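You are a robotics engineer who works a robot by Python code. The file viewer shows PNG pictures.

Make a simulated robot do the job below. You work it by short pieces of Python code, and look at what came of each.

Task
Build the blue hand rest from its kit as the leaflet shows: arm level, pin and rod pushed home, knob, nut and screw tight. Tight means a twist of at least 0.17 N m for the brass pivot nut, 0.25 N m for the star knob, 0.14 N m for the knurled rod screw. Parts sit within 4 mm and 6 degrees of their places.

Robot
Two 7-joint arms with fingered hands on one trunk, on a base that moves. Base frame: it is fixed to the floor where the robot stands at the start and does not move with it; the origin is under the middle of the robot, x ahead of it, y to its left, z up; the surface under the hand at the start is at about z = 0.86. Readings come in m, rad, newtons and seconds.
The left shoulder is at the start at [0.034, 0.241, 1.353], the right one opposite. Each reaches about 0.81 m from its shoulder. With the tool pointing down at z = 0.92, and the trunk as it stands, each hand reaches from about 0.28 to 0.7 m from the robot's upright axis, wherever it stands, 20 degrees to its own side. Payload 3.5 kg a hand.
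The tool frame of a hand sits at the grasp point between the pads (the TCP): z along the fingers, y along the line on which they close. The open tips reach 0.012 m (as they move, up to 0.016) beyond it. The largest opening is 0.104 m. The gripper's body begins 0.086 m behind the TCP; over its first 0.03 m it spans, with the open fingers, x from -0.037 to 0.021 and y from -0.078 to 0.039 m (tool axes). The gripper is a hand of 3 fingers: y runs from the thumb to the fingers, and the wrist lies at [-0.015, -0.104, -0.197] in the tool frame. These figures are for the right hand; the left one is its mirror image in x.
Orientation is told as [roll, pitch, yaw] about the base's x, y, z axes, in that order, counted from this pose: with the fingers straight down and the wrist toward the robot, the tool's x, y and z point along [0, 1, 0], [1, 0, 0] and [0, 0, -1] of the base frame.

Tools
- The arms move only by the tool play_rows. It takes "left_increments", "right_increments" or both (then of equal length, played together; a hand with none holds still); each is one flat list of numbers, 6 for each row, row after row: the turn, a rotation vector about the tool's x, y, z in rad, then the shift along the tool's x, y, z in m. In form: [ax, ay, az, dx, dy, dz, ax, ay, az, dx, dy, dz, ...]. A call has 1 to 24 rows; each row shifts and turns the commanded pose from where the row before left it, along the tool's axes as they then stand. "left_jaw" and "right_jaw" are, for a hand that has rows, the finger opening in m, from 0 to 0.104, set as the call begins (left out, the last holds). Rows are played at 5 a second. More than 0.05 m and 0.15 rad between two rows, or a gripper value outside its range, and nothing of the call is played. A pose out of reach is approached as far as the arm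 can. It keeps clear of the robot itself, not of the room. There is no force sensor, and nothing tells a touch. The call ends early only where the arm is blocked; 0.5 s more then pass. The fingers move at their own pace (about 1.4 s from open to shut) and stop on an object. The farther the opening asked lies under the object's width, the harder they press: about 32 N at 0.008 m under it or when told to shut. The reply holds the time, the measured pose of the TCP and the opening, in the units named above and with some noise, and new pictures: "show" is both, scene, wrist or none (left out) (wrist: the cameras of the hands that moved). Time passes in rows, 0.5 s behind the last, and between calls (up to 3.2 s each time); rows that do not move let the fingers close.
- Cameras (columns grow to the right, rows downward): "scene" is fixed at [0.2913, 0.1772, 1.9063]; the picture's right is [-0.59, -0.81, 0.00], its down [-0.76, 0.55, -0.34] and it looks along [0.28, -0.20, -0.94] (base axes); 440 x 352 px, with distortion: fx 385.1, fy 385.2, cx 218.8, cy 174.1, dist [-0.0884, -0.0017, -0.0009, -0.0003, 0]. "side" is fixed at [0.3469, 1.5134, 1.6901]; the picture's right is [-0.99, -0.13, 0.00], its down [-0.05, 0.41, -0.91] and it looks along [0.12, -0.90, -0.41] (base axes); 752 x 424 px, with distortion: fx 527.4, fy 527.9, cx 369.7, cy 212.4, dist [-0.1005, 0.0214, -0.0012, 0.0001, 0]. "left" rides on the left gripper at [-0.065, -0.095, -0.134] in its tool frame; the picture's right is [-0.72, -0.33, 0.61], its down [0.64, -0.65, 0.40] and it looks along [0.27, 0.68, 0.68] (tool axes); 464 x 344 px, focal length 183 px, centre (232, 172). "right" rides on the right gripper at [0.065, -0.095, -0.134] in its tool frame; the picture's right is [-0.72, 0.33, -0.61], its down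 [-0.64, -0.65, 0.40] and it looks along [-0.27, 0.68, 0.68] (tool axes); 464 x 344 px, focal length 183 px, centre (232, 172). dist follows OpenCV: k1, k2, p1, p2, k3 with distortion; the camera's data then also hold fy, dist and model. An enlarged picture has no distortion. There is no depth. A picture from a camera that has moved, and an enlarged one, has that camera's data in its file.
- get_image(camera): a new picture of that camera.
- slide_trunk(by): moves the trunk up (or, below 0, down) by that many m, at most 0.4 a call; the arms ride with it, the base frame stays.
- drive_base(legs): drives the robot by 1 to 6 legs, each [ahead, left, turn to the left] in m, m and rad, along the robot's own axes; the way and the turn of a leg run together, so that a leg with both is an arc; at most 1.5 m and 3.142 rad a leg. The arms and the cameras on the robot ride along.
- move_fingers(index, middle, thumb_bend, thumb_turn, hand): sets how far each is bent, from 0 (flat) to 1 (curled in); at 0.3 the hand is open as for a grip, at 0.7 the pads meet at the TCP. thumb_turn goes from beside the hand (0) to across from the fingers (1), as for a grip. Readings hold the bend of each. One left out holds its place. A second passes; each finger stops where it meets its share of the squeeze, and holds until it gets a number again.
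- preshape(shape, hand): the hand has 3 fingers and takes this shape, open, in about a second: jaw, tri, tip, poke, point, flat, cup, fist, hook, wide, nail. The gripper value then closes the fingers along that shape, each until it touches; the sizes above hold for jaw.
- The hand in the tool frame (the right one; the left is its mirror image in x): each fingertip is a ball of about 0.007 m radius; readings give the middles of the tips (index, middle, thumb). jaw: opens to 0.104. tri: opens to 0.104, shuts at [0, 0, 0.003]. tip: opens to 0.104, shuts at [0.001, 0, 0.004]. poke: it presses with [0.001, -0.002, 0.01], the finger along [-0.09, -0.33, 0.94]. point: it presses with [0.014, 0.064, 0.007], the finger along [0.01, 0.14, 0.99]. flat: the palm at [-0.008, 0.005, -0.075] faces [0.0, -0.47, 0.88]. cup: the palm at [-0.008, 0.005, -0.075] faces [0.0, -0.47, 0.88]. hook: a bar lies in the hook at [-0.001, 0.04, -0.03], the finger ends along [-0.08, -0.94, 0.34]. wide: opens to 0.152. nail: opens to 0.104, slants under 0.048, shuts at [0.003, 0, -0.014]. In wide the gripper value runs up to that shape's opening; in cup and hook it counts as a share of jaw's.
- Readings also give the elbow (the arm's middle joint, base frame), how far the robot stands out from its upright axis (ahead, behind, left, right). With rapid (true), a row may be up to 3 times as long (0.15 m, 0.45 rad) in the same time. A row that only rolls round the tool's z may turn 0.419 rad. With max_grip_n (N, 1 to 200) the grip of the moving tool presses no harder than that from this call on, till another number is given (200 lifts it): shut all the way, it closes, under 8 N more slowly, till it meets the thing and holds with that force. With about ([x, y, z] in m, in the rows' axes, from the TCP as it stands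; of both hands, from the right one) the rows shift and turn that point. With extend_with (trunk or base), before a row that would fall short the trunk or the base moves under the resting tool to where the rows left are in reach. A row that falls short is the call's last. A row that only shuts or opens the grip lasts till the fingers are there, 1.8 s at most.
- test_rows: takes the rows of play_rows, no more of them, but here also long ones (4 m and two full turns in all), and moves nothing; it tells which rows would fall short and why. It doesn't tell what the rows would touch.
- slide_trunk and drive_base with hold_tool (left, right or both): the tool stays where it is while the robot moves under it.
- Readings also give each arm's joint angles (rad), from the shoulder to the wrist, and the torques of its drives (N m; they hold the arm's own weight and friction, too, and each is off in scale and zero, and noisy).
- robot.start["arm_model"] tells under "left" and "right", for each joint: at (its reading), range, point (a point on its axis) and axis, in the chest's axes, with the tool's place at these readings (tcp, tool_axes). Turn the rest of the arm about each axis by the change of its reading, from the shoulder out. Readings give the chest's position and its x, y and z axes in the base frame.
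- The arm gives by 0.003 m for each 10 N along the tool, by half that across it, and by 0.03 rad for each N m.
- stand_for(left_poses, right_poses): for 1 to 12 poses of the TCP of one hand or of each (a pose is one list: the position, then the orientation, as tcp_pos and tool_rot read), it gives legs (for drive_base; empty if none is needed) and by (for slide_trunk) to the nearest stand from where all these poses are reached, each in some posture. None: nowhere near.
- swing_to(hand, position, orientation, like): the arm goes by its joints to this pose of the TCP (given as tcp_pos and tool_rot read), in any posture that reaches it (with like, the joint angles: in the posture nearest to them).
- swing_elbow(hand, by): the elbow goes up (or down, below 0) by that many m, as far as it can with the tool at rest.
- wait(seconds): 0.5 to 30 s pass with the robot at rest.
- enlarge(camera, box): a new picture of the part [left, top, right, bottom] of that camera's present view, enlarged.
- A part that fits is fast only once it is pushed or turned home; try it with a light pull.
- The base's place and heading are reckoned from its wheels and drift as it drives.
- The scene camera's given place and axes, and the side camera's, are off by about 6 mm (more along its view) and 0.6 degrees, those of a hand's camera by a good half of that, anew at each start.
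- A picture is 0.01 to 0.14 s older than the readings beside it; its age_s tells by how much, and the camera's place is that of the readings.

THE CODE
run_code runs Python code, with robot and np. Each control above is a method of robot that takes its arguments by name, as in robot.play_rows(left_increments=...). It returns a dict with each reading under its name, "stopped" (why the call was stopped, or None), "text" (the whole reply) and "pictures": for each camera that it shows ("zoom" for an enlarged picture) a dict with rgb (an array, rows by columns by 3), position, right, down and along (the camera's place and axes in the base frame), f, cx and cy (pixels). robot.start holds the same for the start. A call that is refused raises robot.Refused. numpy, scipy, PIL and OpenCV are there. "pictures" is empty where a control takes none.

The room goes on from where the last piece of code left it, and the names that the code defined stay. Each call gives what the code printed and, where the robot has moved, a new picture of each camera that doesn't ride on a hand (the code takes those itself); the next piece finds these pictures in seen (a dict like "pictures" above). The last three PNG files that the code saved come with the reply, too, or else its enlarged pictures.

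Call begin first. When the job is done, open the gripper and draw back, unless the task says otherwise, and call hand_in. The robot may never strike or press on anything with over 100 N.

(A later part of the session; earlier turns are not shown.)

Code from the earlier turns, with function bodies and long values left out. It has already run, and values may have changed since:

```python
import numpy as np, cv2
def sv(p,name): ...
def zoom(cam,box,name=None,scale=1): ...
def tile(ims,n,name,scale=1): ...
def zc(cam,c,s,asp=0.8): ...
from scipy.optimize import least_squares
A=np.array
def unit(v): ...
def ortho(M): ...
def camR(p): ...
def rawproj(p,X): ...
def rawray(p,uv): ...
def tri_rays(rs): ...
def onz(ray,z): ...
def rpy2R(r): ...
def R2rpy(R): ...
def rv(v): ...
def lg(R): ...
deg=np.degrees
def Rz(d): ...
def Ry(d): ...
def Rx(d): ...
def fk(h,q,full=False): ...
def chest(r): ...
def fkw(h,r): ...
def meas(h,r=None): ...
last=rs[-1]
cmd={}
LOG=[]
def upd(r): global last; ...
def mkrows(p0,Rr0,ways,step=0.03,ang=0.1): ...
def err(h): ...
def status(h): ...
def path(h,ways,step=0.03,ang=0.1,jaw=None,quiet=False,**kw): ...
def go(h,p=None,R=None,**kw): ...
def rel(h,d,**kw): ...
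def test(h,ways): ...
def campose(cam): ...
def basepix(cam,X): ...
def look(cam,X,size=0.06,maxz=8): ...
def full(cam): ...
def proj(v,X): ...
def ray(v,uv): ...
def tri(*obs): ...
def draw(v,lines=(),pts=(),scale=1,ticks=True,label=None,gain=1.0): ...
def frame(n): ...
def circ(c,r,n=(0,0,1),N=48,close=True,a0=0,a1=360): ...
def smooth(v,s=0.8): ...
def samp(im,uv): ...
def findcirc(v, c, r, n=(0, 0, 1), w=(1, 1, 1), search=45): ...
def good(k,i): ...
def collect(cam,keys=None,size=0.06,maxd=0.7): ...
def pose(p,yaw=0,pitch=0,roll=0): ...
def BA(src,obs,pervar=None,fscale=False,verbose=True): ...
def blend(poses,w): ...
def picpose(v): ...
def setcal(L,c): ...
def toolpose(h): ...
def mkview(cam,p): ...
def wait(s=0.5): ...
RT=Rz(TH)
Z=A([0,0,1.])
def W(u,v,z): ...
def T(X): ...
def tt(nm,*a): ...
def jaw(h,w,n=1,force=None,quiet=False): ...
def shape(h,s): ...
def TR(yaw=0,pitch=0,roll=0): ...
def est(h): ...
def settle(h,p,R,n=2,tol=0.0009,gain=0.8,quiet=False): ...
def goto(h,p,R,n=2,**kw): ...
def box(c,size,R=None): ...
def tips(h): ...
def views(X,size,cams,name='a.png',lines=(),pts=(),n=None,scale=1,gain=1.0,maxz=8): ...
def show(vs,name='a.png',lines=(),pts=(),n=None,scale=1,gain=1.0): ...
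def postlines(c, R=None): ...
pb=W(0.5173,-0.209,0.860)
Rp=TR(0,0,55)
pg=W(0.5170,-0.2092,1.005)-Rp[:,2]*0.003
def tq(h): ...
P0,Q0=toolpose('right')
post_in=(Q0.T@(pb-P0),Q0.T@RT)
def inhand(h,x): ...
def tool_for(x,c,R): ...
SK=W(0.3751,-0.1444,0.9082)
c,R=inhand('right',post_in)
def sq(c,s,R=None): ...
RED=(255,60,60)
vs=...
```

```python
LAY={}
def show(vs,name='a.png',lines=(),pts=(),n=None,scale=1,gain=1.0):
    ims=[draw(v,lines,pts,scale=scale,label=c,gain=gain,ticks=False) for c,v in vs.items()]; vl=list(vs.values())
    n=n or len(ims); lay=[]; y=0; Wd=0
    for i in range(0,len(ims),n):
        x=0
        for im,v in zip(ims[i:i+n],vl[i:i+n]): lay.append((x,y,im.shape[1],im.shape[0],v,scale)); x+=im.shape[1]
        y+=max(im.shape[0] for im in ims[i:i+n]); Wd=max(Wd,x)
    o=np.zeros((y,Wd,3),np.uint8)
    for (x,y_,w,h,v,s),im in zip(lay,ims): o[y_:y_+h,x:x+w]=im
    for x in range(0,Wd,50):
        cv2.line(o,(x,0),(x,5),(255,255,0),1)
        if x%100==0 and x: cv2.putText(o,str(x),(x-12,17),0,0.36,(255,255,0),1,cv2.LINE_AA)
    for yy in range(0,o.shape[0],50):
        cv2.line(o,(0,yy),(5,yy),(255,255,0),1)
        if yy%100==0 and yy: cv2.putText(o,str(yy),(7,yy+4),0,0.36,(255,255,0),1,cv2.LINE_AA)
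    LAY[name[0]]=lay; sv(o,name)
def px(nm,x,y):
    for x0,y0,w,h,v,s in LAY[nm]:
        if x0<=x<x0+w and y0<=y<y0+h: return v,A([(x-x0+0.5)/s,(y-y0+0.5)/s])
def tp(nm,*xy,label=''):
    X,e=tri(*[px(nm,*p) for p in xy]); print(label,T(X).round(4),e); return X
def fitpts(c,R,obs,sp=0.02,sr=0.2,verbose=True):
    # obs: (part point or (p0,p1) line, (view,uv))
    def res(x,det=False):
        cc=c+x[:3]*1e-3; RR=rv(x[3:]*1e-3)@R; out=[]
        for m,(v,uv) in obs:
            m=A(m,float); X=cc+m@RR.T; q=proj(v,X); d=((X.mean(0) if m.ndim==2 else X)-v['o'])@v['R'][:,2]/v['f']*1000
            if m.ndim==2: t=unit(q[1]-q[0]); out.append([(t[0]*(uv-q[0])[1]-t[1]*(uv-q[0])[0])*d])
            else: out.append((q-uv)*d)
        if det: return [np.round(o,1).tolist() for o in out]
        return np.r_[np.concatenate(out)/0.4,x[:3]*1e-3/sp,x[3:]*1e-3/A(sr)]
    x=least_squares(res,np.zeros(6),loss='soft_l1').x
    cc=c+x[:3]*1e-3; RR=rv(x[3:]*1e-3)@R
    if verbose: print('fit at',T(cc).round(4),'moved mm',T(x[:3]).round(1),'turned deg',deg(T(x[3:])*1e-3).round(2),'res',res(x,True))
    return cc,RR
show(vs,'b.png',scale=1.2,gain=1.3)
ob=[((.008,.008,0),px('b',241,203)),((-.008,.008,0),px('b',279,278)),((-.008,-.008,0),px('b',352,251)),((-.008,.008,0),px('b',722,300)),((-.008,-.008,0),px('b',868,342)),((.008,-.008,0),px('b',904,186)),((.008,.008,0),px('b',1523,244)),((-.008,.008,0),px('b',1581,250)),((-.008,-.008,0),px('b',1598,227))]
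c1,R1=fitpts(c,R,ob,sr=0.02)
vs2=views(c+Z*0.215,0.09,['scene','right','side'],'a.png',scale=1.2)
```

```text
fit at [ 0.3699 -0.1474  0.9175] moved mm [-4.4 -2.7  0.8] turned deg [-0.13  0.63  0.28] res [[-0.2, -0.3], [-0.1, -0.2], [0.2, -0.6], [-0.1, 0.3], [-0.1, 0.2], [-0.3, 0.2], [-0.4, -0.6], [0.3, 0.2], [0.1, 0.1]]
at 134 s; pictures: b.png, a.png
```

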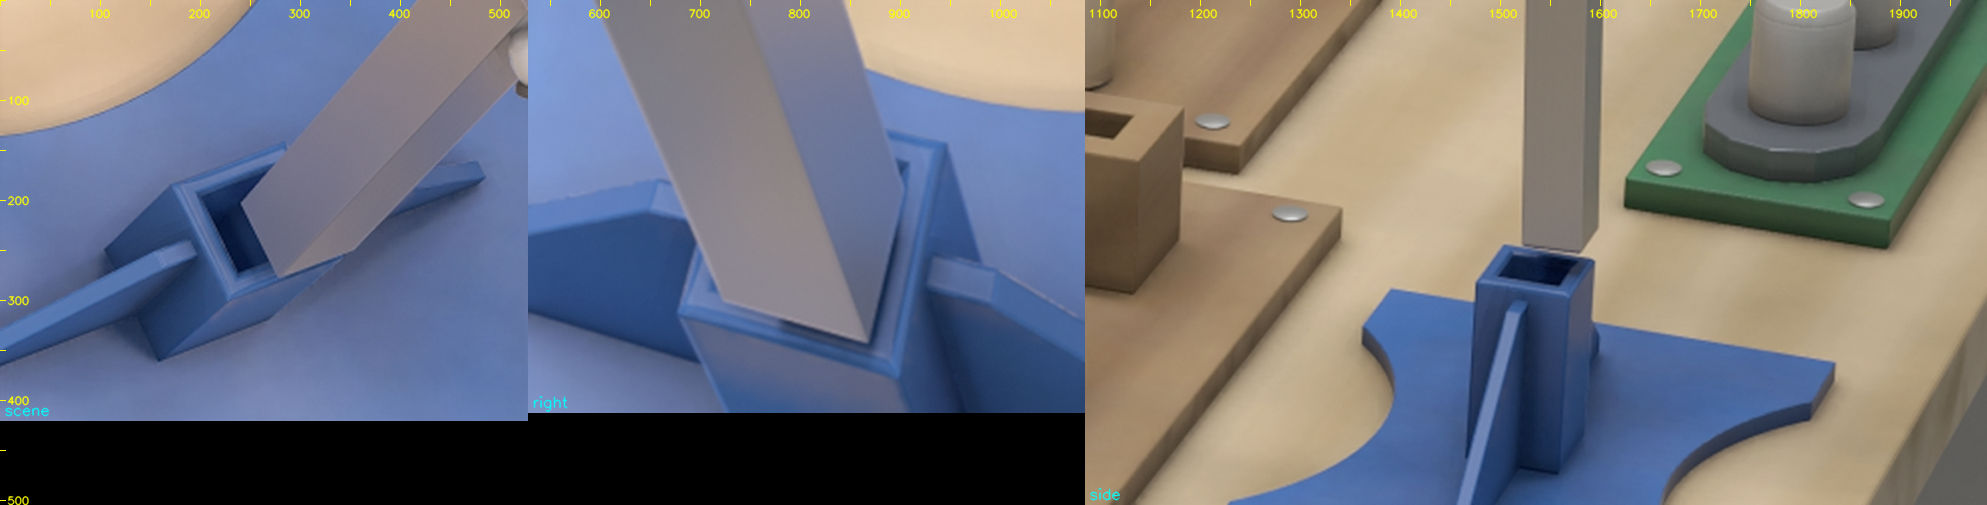

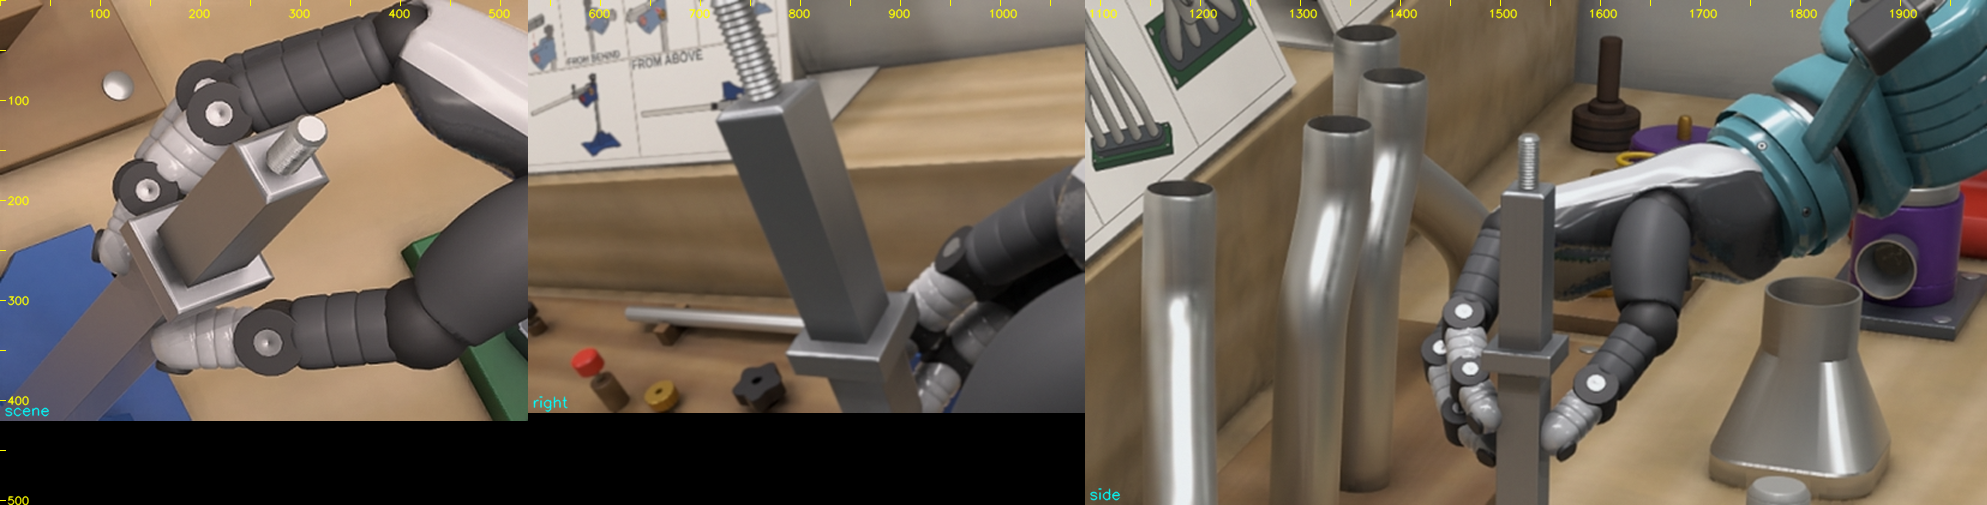

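```python
ob+=[((0,0,.2583),px('a',311,130)),((0,0,.2583),px('a',1528,137)),((-.008,.008,.2385),px('a',274,203)),((.008,.008,.2385),px('a',235,146)),((-.008,-.008,.2385),px('a',329,180)),((-.008,.008,.2385),px('a',715,119)),((-.008,-.008,.2385),px('a',780,111)),((-.013,.013,.1795),px('a',786,344)),((-.013,-.013,.1795),px('a',882,352)),((-.013,.013,.1795),px('a',181,314)),((-.013,-.013,.1795),px('a',273,277))]
c1,R1=fitpts(c,R,ob)
def setin(h,c,R,v=None):
    P,Q=v['tool'] if v else toolpose(h); return (Q.T@(c-P),Q.T@R)
post_in=setin('right',c1,R1,vs['right'])
goto('right',*tool_for(post_in,SK+Z*0.005,RT),step=0.004,ang=0.02); wait()
c,R=inhand('right',post_in); print(T(c-SK)*1000)
vs=views(SK+Z*0.005,0.045,['scene','right','side'],lines=postlines(c,R)+[(sq(SK,0.0245),RED)],maxz=12,scale=1.2)
```

```text
fit at [ 0.37   -0.1475  0.917 ] moved mm [-4.2 -2.8  0.3] turned deg [-1.07  1.83  0.89] res [[-0.4, -0.1], [-0.1, -0.2], [0.2, -0.8], [0.2, 0.5], [0.2, 0.1], [-0.1, 0.3], [-0.5, 0.2], [0.3, 0.6], [-0.1, 0.2], [0.2, -0.4], [1.2, -1.1], [-1.2, 0.1], [-0.4, -0.9], [0.5, -0.4], [-0.5, -0.1], [0.1, -0.3], [-0.5, 2.6], [-0.9, 1.9], [-0.2, -0.0], [0.7, -0.4]]
right at [ 0.3752 -0.1474  1.0585] off mm [ 0.2 -0.8 -1.1] deg [-0.21 -0.24 -0.24] q [-0.53  0.97 -0.26  1.99  2.24  0.01 -0.43]
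[ 0.6202 -1.0053  3.955 ]
at 137 s; pictures: scene, side, a.png
```

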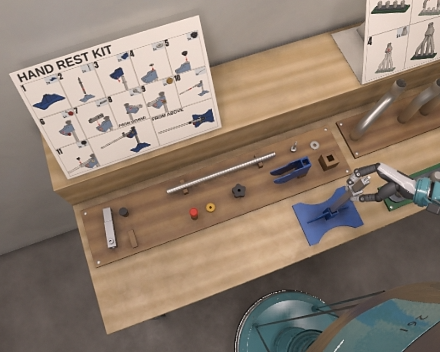

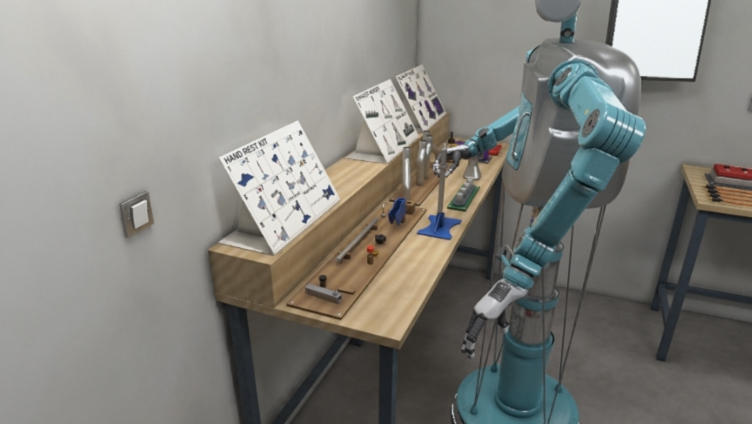

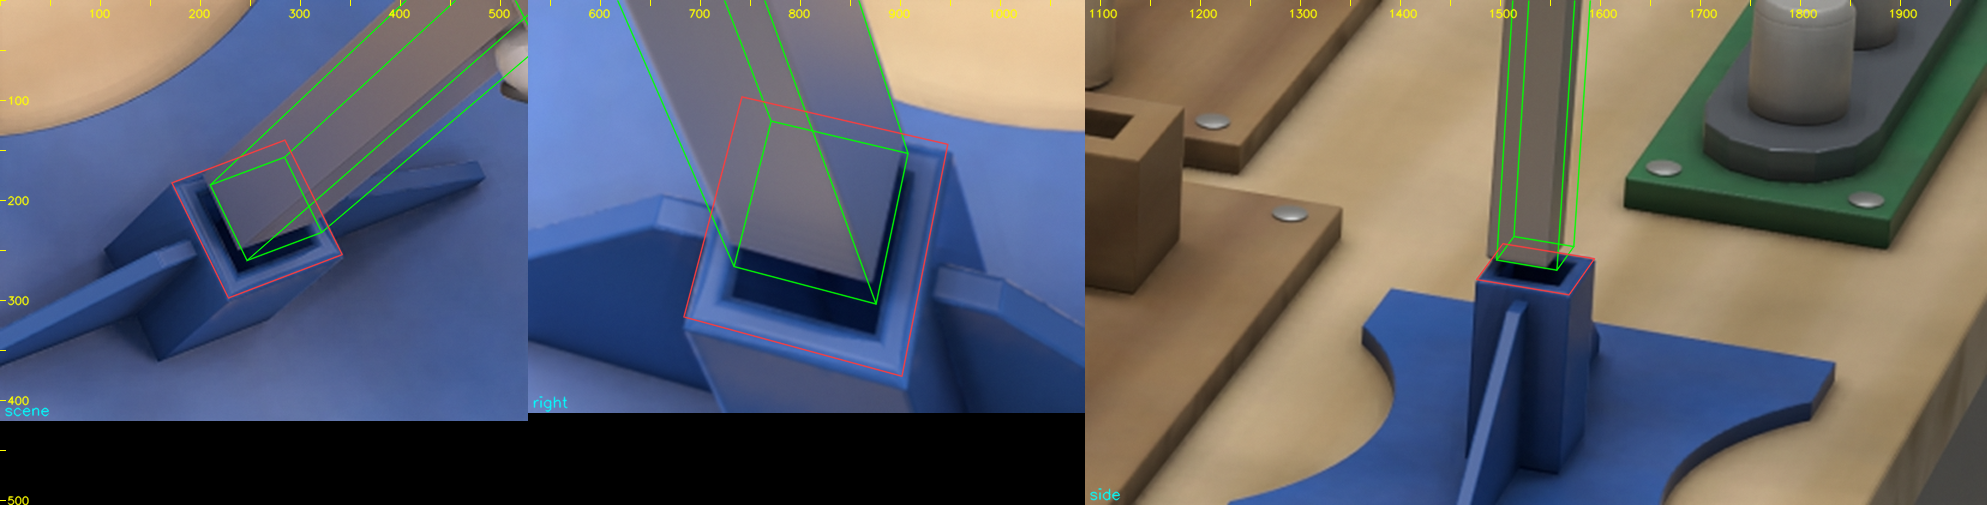

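```python
vv={}
for i in range(3):
    wait(0.7); vv['r%d'%i]=look('right',SK+Z*0.004,0.04,12); vv['s%d'%i]=look('scene',SK+Z*0.004,0.04,12)
    print(last['right_fingertips'])
show({k:vv[k] for k in ['r0','r1','r2','s0','s1','s2']},'a.png',n=3,scale=1.2,gain=1.3)
```

```text
[[0.008, 0.0129, 0.0043], [-0.0088, 0.0131, 0.004], [-0.0011, -0.0115, 0.0018]]
[[0.008, 0.0129, 0.0043], [-0.0088, 0.0131, 0.004], [-0.0011, -0.0115, 0.0018]]
[[0.008, 0.0129, 0.0043], [-0.0088, 0.0131, 0.004], [-0.0011, -0.0115, 0.0018]]
at 139 s; pictures: scene, side, a.png
```

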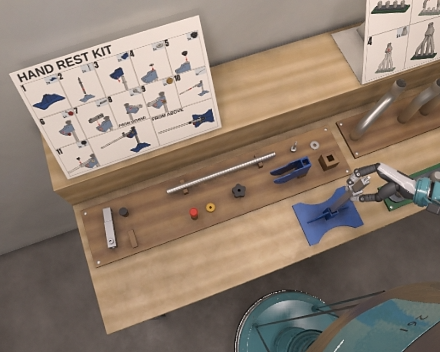

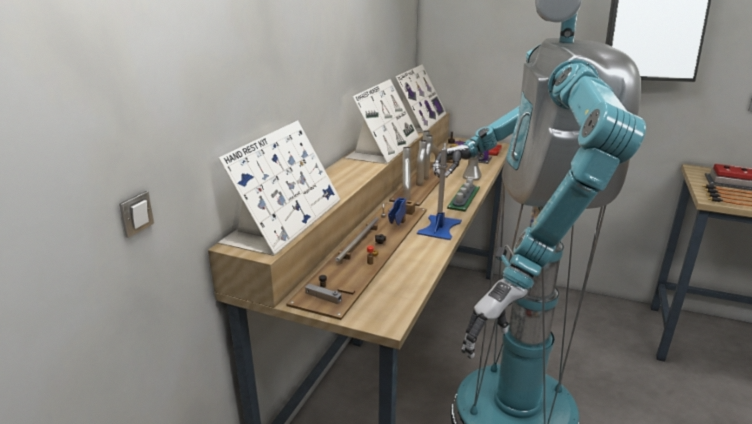

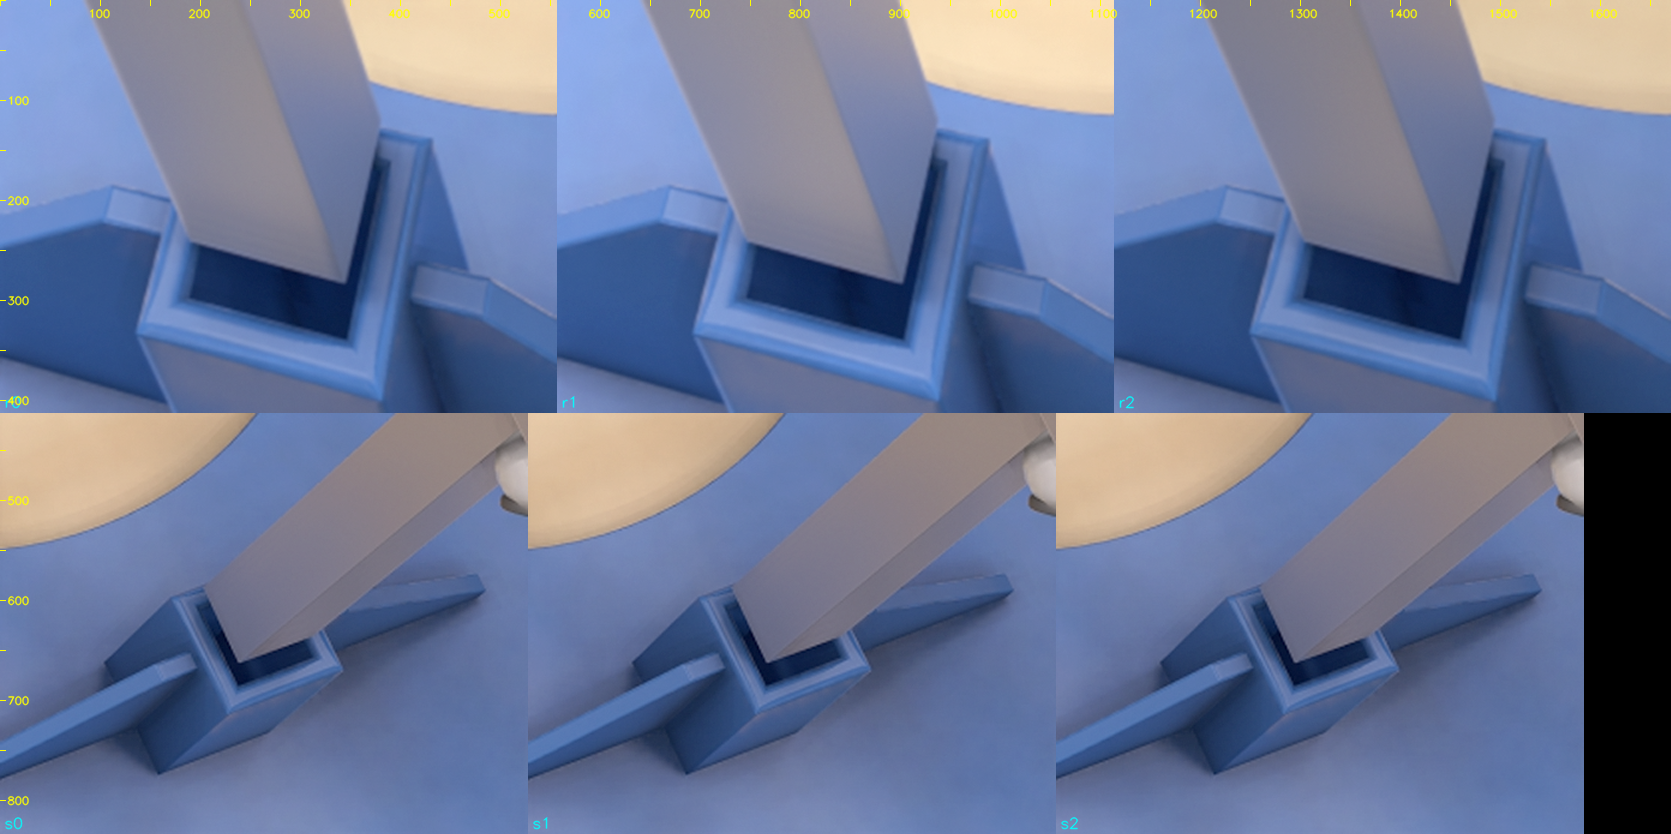

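```python
c1,R1=fitpts(c,R,[((-.008,.008,0),px('a',190,239)),((-.008,-.008,0),px('a',345,283)),((.008,-.008,0),px('a',381,119)),((.008,.008,0),px('a',205,589)),((-.008,.008,0),px('a',239,663)),((-.008,-.008,0),px('a',317,632)),((.008,.008,0),(vs['side'],A([1487-1085,256])/1.2)),((-.008,.008,0),(vs['side'],A([1547-1085,267])/1.2))],sr=0.02)
s=.0083
c2,R2=fitpts(SK,RT,[((-s,s,-.001),px('a',188,298)),((-s,-s,-.001),px('a',348,340)),((s,-s,-.001),px('a',390,162)),((s,s,-.001),px('a',197,607)),((-s,s,-.001),px('a',239,686)),((-s,-s,-.001),px('a',316,655)),((-.0122,.0122,-.001),(vs['side'],A([1570-1085,296])/1.2)),((.0122,.0122,-.001),(vs['side'],A([1476-1085,282])/1.2))],sr=0.005)
d=T(c2-c1); print(d*1000)
rel('right',W(d[0],d[1],0),step=0.002); wait()
vs=views(SK+Z*0.004,0.04,['scene','right','side'],maxz=12,scale=1.2,gain=1.3)
```

```text
fit at [ 0.3777 -0.1449  0.913 ] moved mm [2.  0.6 0.8] turned deg [-0.03 -0.   -0.59] res [[0.1, -0.1], [0.1, -0.2], [0.2, -0.3], [-0.2, -0.3], [0.2, 0.0], [-0.4, 0.7], [0.4, 0.1], [0.4, -0.0]]
fit at [ 0.375  -0.1447  0.9085] moved mm [-0.1 -0.3  0.3] turned deg [-0.02  0.03  0.04] res [[0.2, -0.4], [0.3, -0.3], [-0.3, 0.3], [0.5, 0.1], [-0.2, -0.1], [-0.2, 0.2], [-0.1, 0.2], [0.4, -0.1]]
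[-2.7118  0.1088 -4.4417]
right t 139.8 p [ 0.3204 -0.2377  1.059 ] rpy [ 55.7  -2.2 -16.1] err mm [-2.5  0.2 -1.8] deg [-0.27 -0.01 -0.17] w 0.0133 q [-0.55  0.97 -0.26  2.    2.23  0.02 -0.43]
at 140 s; pictures: scene, side, a.png
```

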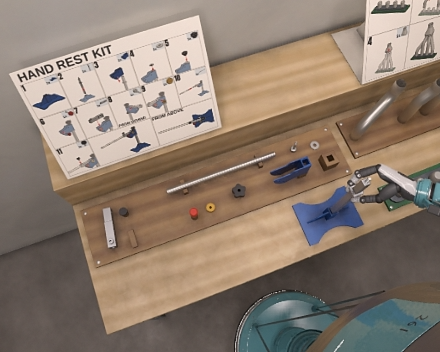

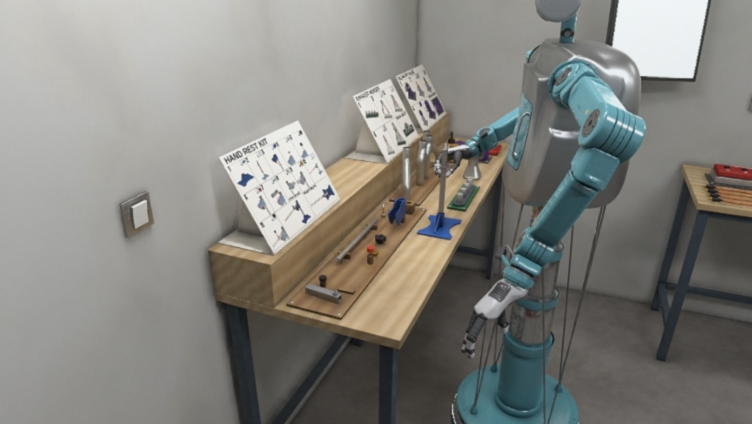

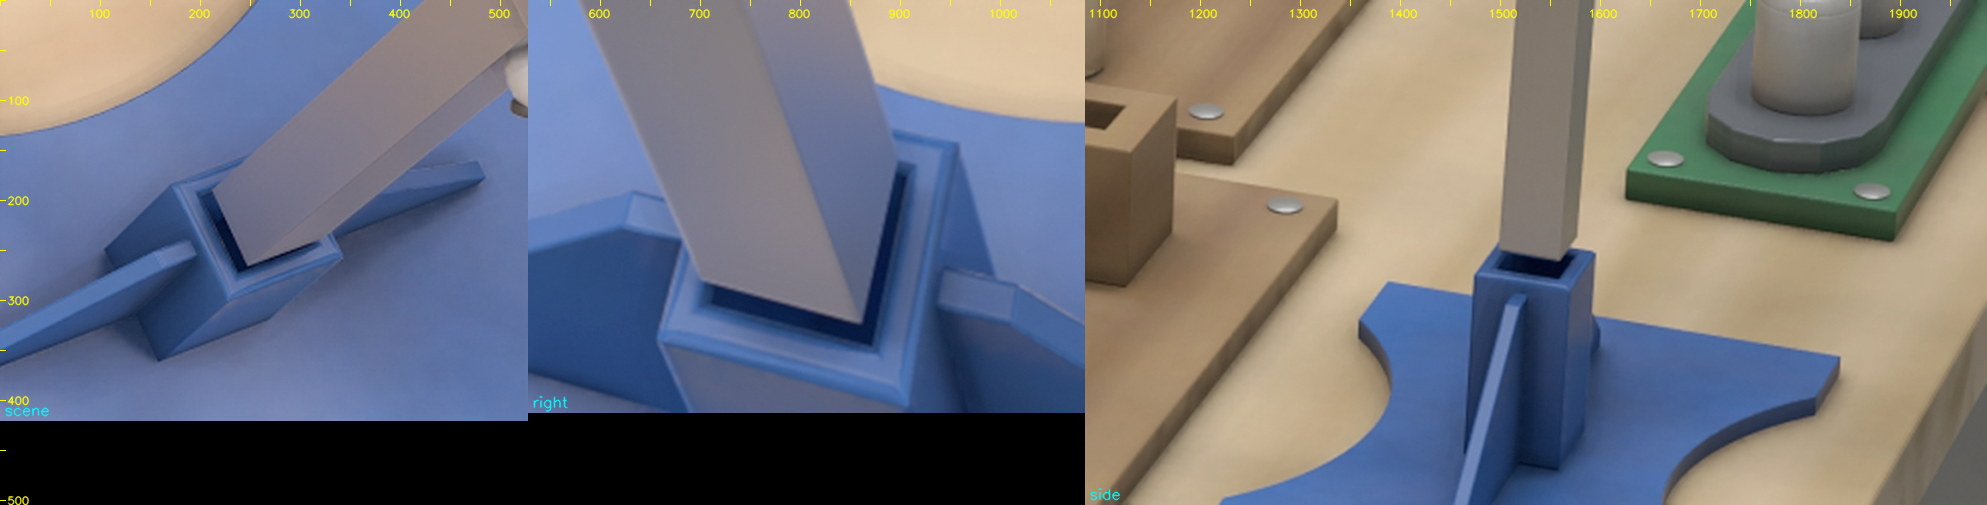

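```python
c1,R1=fitpts(c,R,[((-.008,.008,0),px('a',702,281)),((-.008,-.008,0),px('a',861,324)),((.008,-.008,0),px('a',898,163)),((.008,.008,0),px('a',213,190)),((-.008,.008,0),px('a',248,265)),((-.008,-.008,0),px('a',325,235)),((.008,.008,0),px('a',1499,251)),((-.008,.008,0),px('a',1558,261))],sr=0.02)
d=T(c2-c1); print(d*1000)
assert np.hypot(d[0],d[1])<0.0012
print(tq('right'))
rel('right',W(d[0]*0.7,d[1]*0.7,-0.009),step=0.001); print(tq('right'))
vs=views(SK+Z*0.004,0.04,['scene','right','side'],maxz=12,scale=1.2,gain=1.3)
```

```text
fit at [ 0.3742 -0.1447  0.9133] moved mm [-1.6  0.7  1.1] turned deg [-0.03  0.35 -1.07] res [[0.3, -0.4], [0.3, -0.2], [0.6, -0.9], [-0.2, 0.1], [-0.1, 0.3], [-0.4, 0.9], [0.4, -0.1], [0.9, 0.0]]
[ 0.8446 -0.0884 -4.7509]
[ 3.81  6.1   4.74  5.78  0.14 -0.04  0.2 ]
right t 142.7 p [ 0.3218 -0.2395  1.0481] rpy [ 55.9  -2.2 -16.1] err mm [-1.6 -1.4 -3.7] deg [-0.16 -0.04 -0.16] w 0.0133 q [-0.54  0.93 -0.25  1.96  2.21 -0.02 -0.44]
[ 2.9   5.89  4.88  5.71  0.13 -0.14  0.16]
at 143 s; pictures: scene, side, a.png
```

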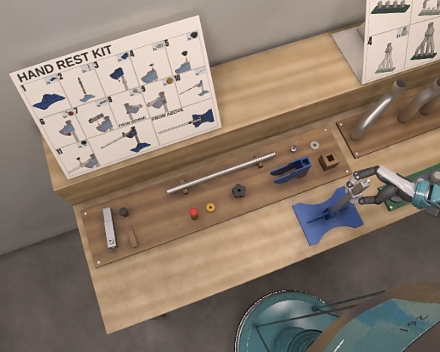

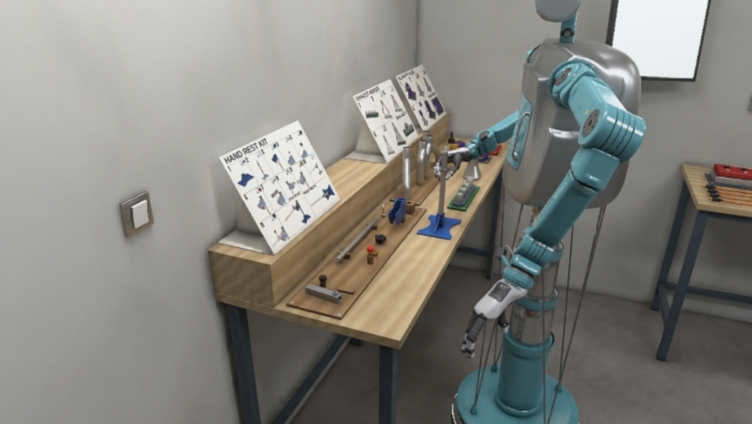

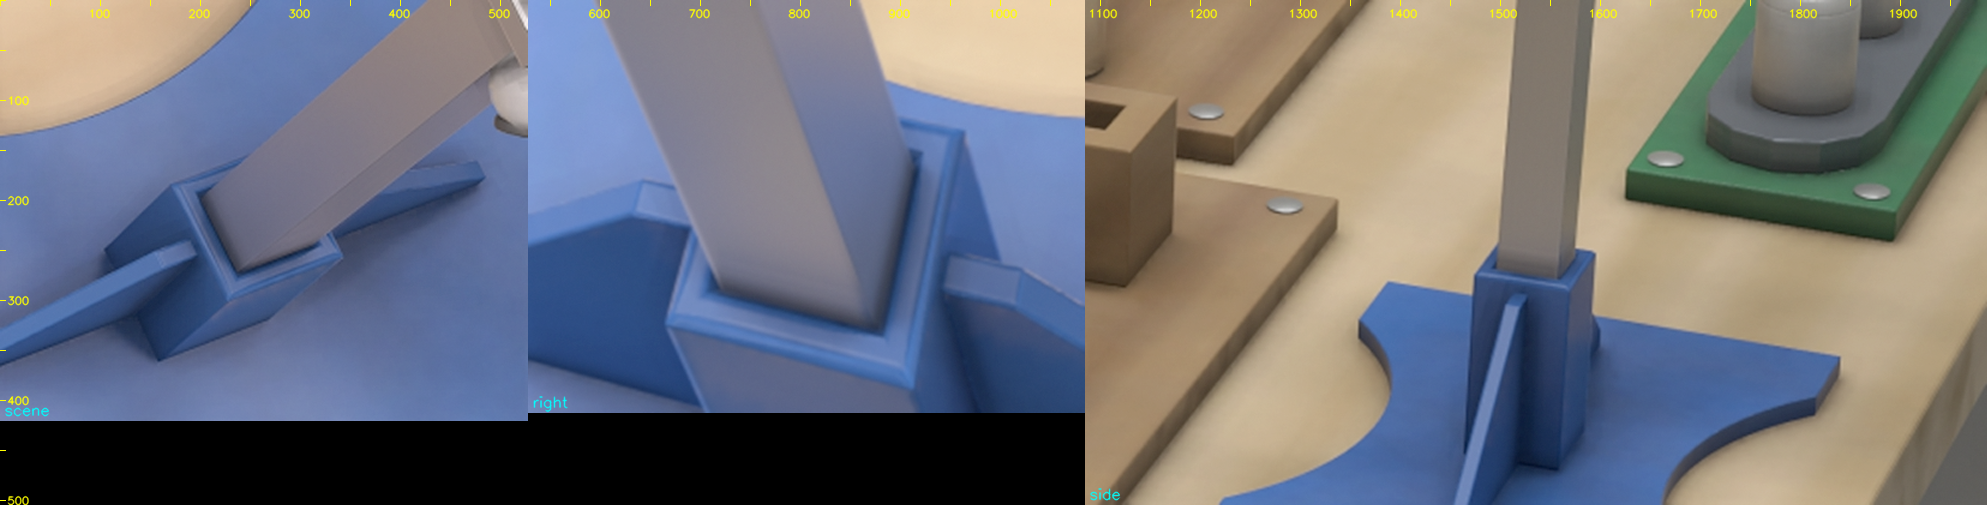

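```python
def jac(h,r=None,pt=None):
    r=r or last; c,C=chest(r); P,R,ax,p=fk(h,r[h+'_joint angles'],True)
    ax=ax@C.T; p=p@C.T+c; P=c+C@P if pt is None else pt
    return np.c_[np.cross(ax,P-p),ax]   # 7x6
TW=A([0.4,0.4,0.25,0.25,0.08,0.08,0.04])
def force(h,ref,r=None,pt=None):
    r=r or last; J=jac(h,r,pt)[:,:3]; d=A(r[h+'_joint torques'])-A(ref[h+'_joint torques'])
    return T(np.linalg.lstsq(J/TW[:,None],d/TW,rcond=None)[0])   # force that the hand exerts, bench axes
def creep(h,d,n,lim=8,step=0.002,ref=None):
    ref=ref or last; u=unit(d)
    for i in range(n):
        rel(h,d,step=step,quiet=True); F=force(h,ref); P=est(h)[0]
        print(T(P).round(4),'lag',(T(P-cmd[h][0])*1000).round(1),'F',F.round(1),'w',last[h+'_width'])
        if F@T(u)>lim: return True
    return False
rel('right',W(0.0015,0,-0.004),step=0.002)
creep('right',-Z*0.006,6); creep('right',-Z*0.002,6,lim=6)
vs=views(SK+Z*0.1,0.25,['scene','right','side'],lines=postlines(SK-Z*0.052))
```

```text
right t 143.8 p [ 0.3235 -0.2402  1.0447] rpy [ 55.9  -2.2 -16.1] err mm [-1.4 -1.7 -3.1] deg [-0.16 -0.04 -0.16] w 0.013 q [-0.52  0.92 -0.25  1.95  2.21 -0.04 -0.44]
[ 0.3748 -0.1464  1.0382] lag [-0.9 -0.6 -3.6] F [-0.4  0.1  0.4] w 0.0128
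[ 0.3743 -0.1462  1.0331] lag [-1.4 -0.4 -2.7] F [ 0.3  0.9 -0.3] w 0.0128
[ 0.374  -0.1456  1.0265] lag [-1.7  0.3 -3.3] F [-0.7  0.6  0.2] w 0.0128
[ 0.3742 -0.1461  1.0206] lag [-1.5 -0.3 -3.2] F [-1.2  0.2  0.9] w 0.0128
[ 0.3747 -0.1461  1.015 ] lag [-1.  -0.3 -2.8] F [-1.1  0.5  0.9] w 0.0128
[ 0.3741 -0.146   1.0082] lag [-1.6 -0.2 -3.6] F [-1.4  0.6  1.4] w 0.0128
[ 0.374  -0.1466  1.0064] lag [-1.7 -0.7 -3.4] F [-2.2 -1.  -0.8] w 0.0125
[ 0.3736 -0.1459  1.0047] lag [-2.1 -0.  -3. ] F [-0.5  0.7 -0.9] w 0.0124
[ 0.3744 -0.1461  1.0036] lag [-1.3 -0.3 -2.2] F [ 0.4  1.1 -2.8] w 0.0124
[ 0.3747 -0.1465  1.0027] lag [-1.  -0.6 -1.1] F [-0.9  1.2 -6.2] w 0.0124
at 151 s; pictures: scene, side, a.png
```

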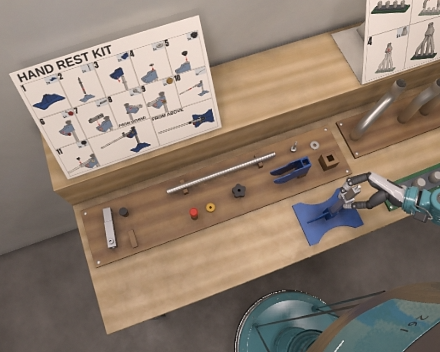

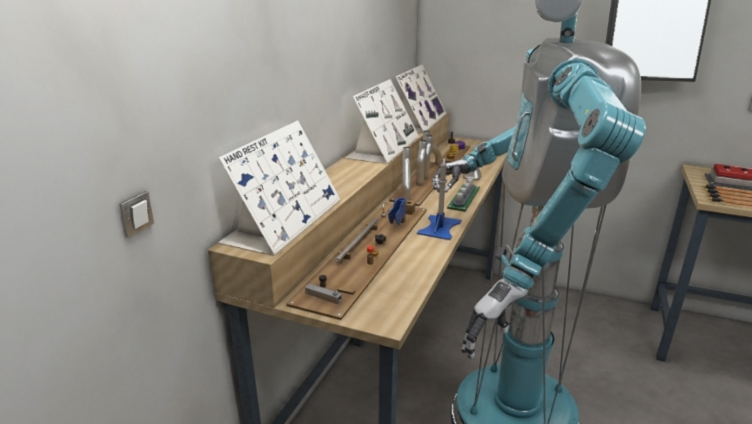

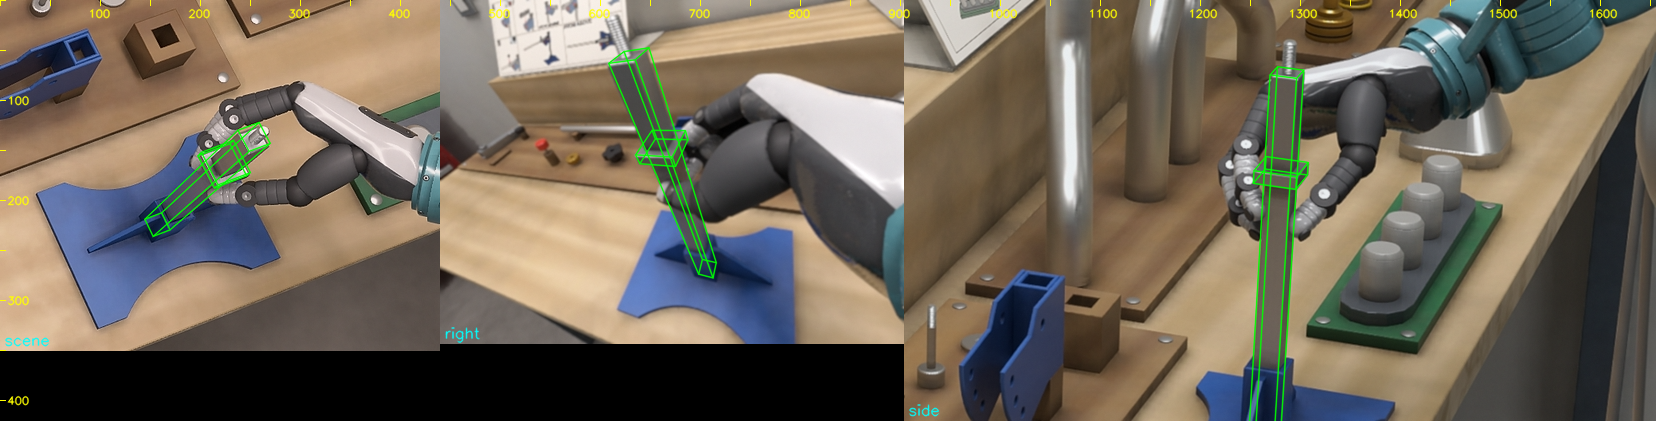

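```python
ref=LOG[-11][0]
creep('right',-Z*0.0015,4,lim=11,ref=ref)
rel('right',Z*0.003,quiet=True)
jaw('right',0.03); jaw('right',0.06)
go('right',cmd['right'][0]-Rp[:,2]*0.07); wait()
vs=views(SK+Z*0.175,0.09,['scene','right','side'],scale=1.2)
```

```text
[ 0.3749 -0.1468  1.0026] lag [-0.8 -1.   0.3] F [-1.9  1.4 -8.2] w 0.0124
[ 0.3753 -0.1469  1.0024] lag [-0.4 -1.   1.6] F [ -2.6   1.  -10.3] w 0.0124
[ 0.3751 -0.1464  1.0015] lag [-0.6 -0.5  2.2] F [ -2.1   2.4 -14.9] w 0.0125
right tri w 0.031 tips [[9.3, 22.9, 4.3], [-9.1, 22.2, 4.1], [0.0, -22.8, 2.4]] [0.58, 0.58, 0.58, 1.0]
right tri w 0.0578 tips [[9.3, 37.0, 4.4], [-8.7, 36.7, 4.1], [-0.1, -38.3, 2.8]] [0.47, 0.47, 0.5, 1.0]
right t 156.1 p [ 0.308  -0.2934  1.0392] rpy [ 55.7  -2.1 -16. ] err mm [-2.   0.5 -3.2] deg [-0.29  0.12 -0.11] w 0.0578 q [-0.65  0.83 -0.    1.84  2.32 -0.28 -0.6 ]
at 157 s; pictures: scene, side, a.png
```

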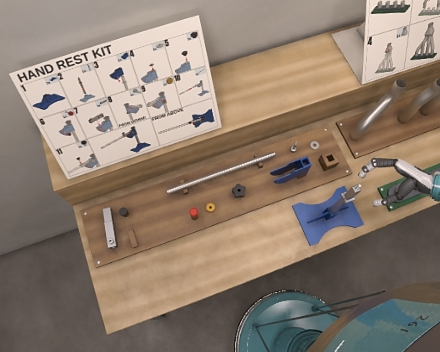

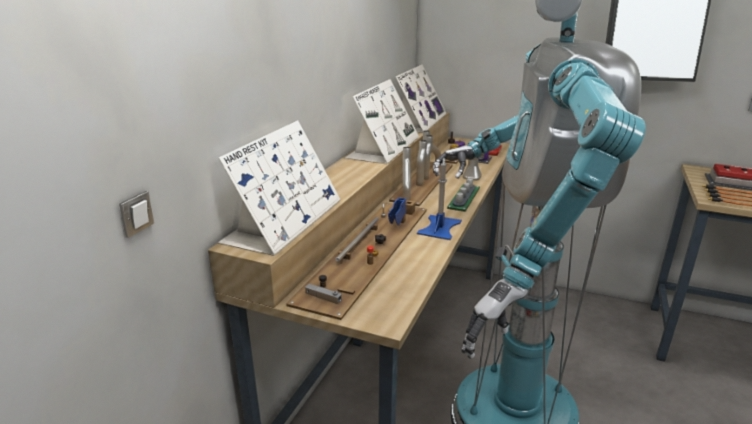

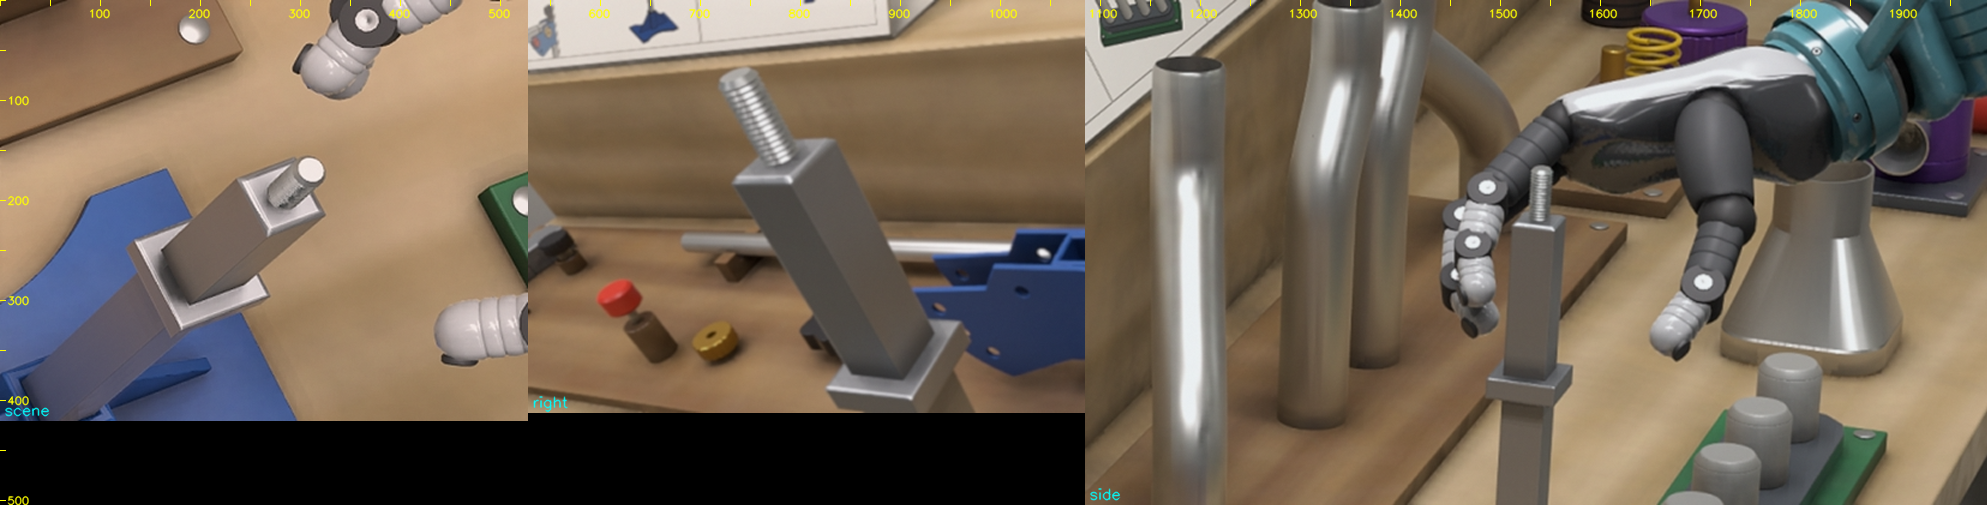

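```python
tp('a',(310,169),(736,76),(1541,170),label='stud top')
tp('a',(272,236),(733,180),(1551,229),label='top nl'); tp('a',(326,214),(797,178),(1565,215),label='top nr'); tp('a',(180,330),(826,389),(1553,383),label='col nl'); tp('a',(269,294),(924,394),(1572,364),label='col nr')
path('right',[(cmd['right'][0]+Z*0.17,Rp),(W(0.50,-0.20,1.2),TR(0,0,20)),(W(0.52,-0.19,1.04),TR(0,0,0))]); wait()
B0=W(0.517,-0.075,0.925)
vb=views(B0,0.11,['scene','right','side'],'b.png',scale=1.2,gain=1.2)
vb2=views(W(0.517,-0.115,0.945),0.05,['scene','right','side'],'c.png',scale=1.2,gain=1.2,maxz=12)
```

```text
stud top [ 0.3754 -0.1451  1.1144] [0.37, 0.29, 0.23]
top nl [ 0.3677 -0.1378  1.095 ] [1.18, 0.3, 0.97]
top nr [ 0.3678 -0.1538  1.0948] [1.22, 1.06, 0.37]
col nl [ 0.3624 -0.1324  1.0366] [1.05, 0.77, 1.18]
col nr [ 0.3635 -0.1595  1.0351] [1.66, 1.69, 0.73]
right t 161.7 p [ 0.4542 -0.3179  1.0361] rpy [  0.2  -0.1 -15. ] err mm [ 1.5  0.8 -3.9] deg [ 0.15 -0.1   0.06] w 0.0578 q [ 0.23  0.74 -0.5   1.83  0.27 -1.19  0.88]
at 162 s; pictures: scene, side, b.png, c.png
```

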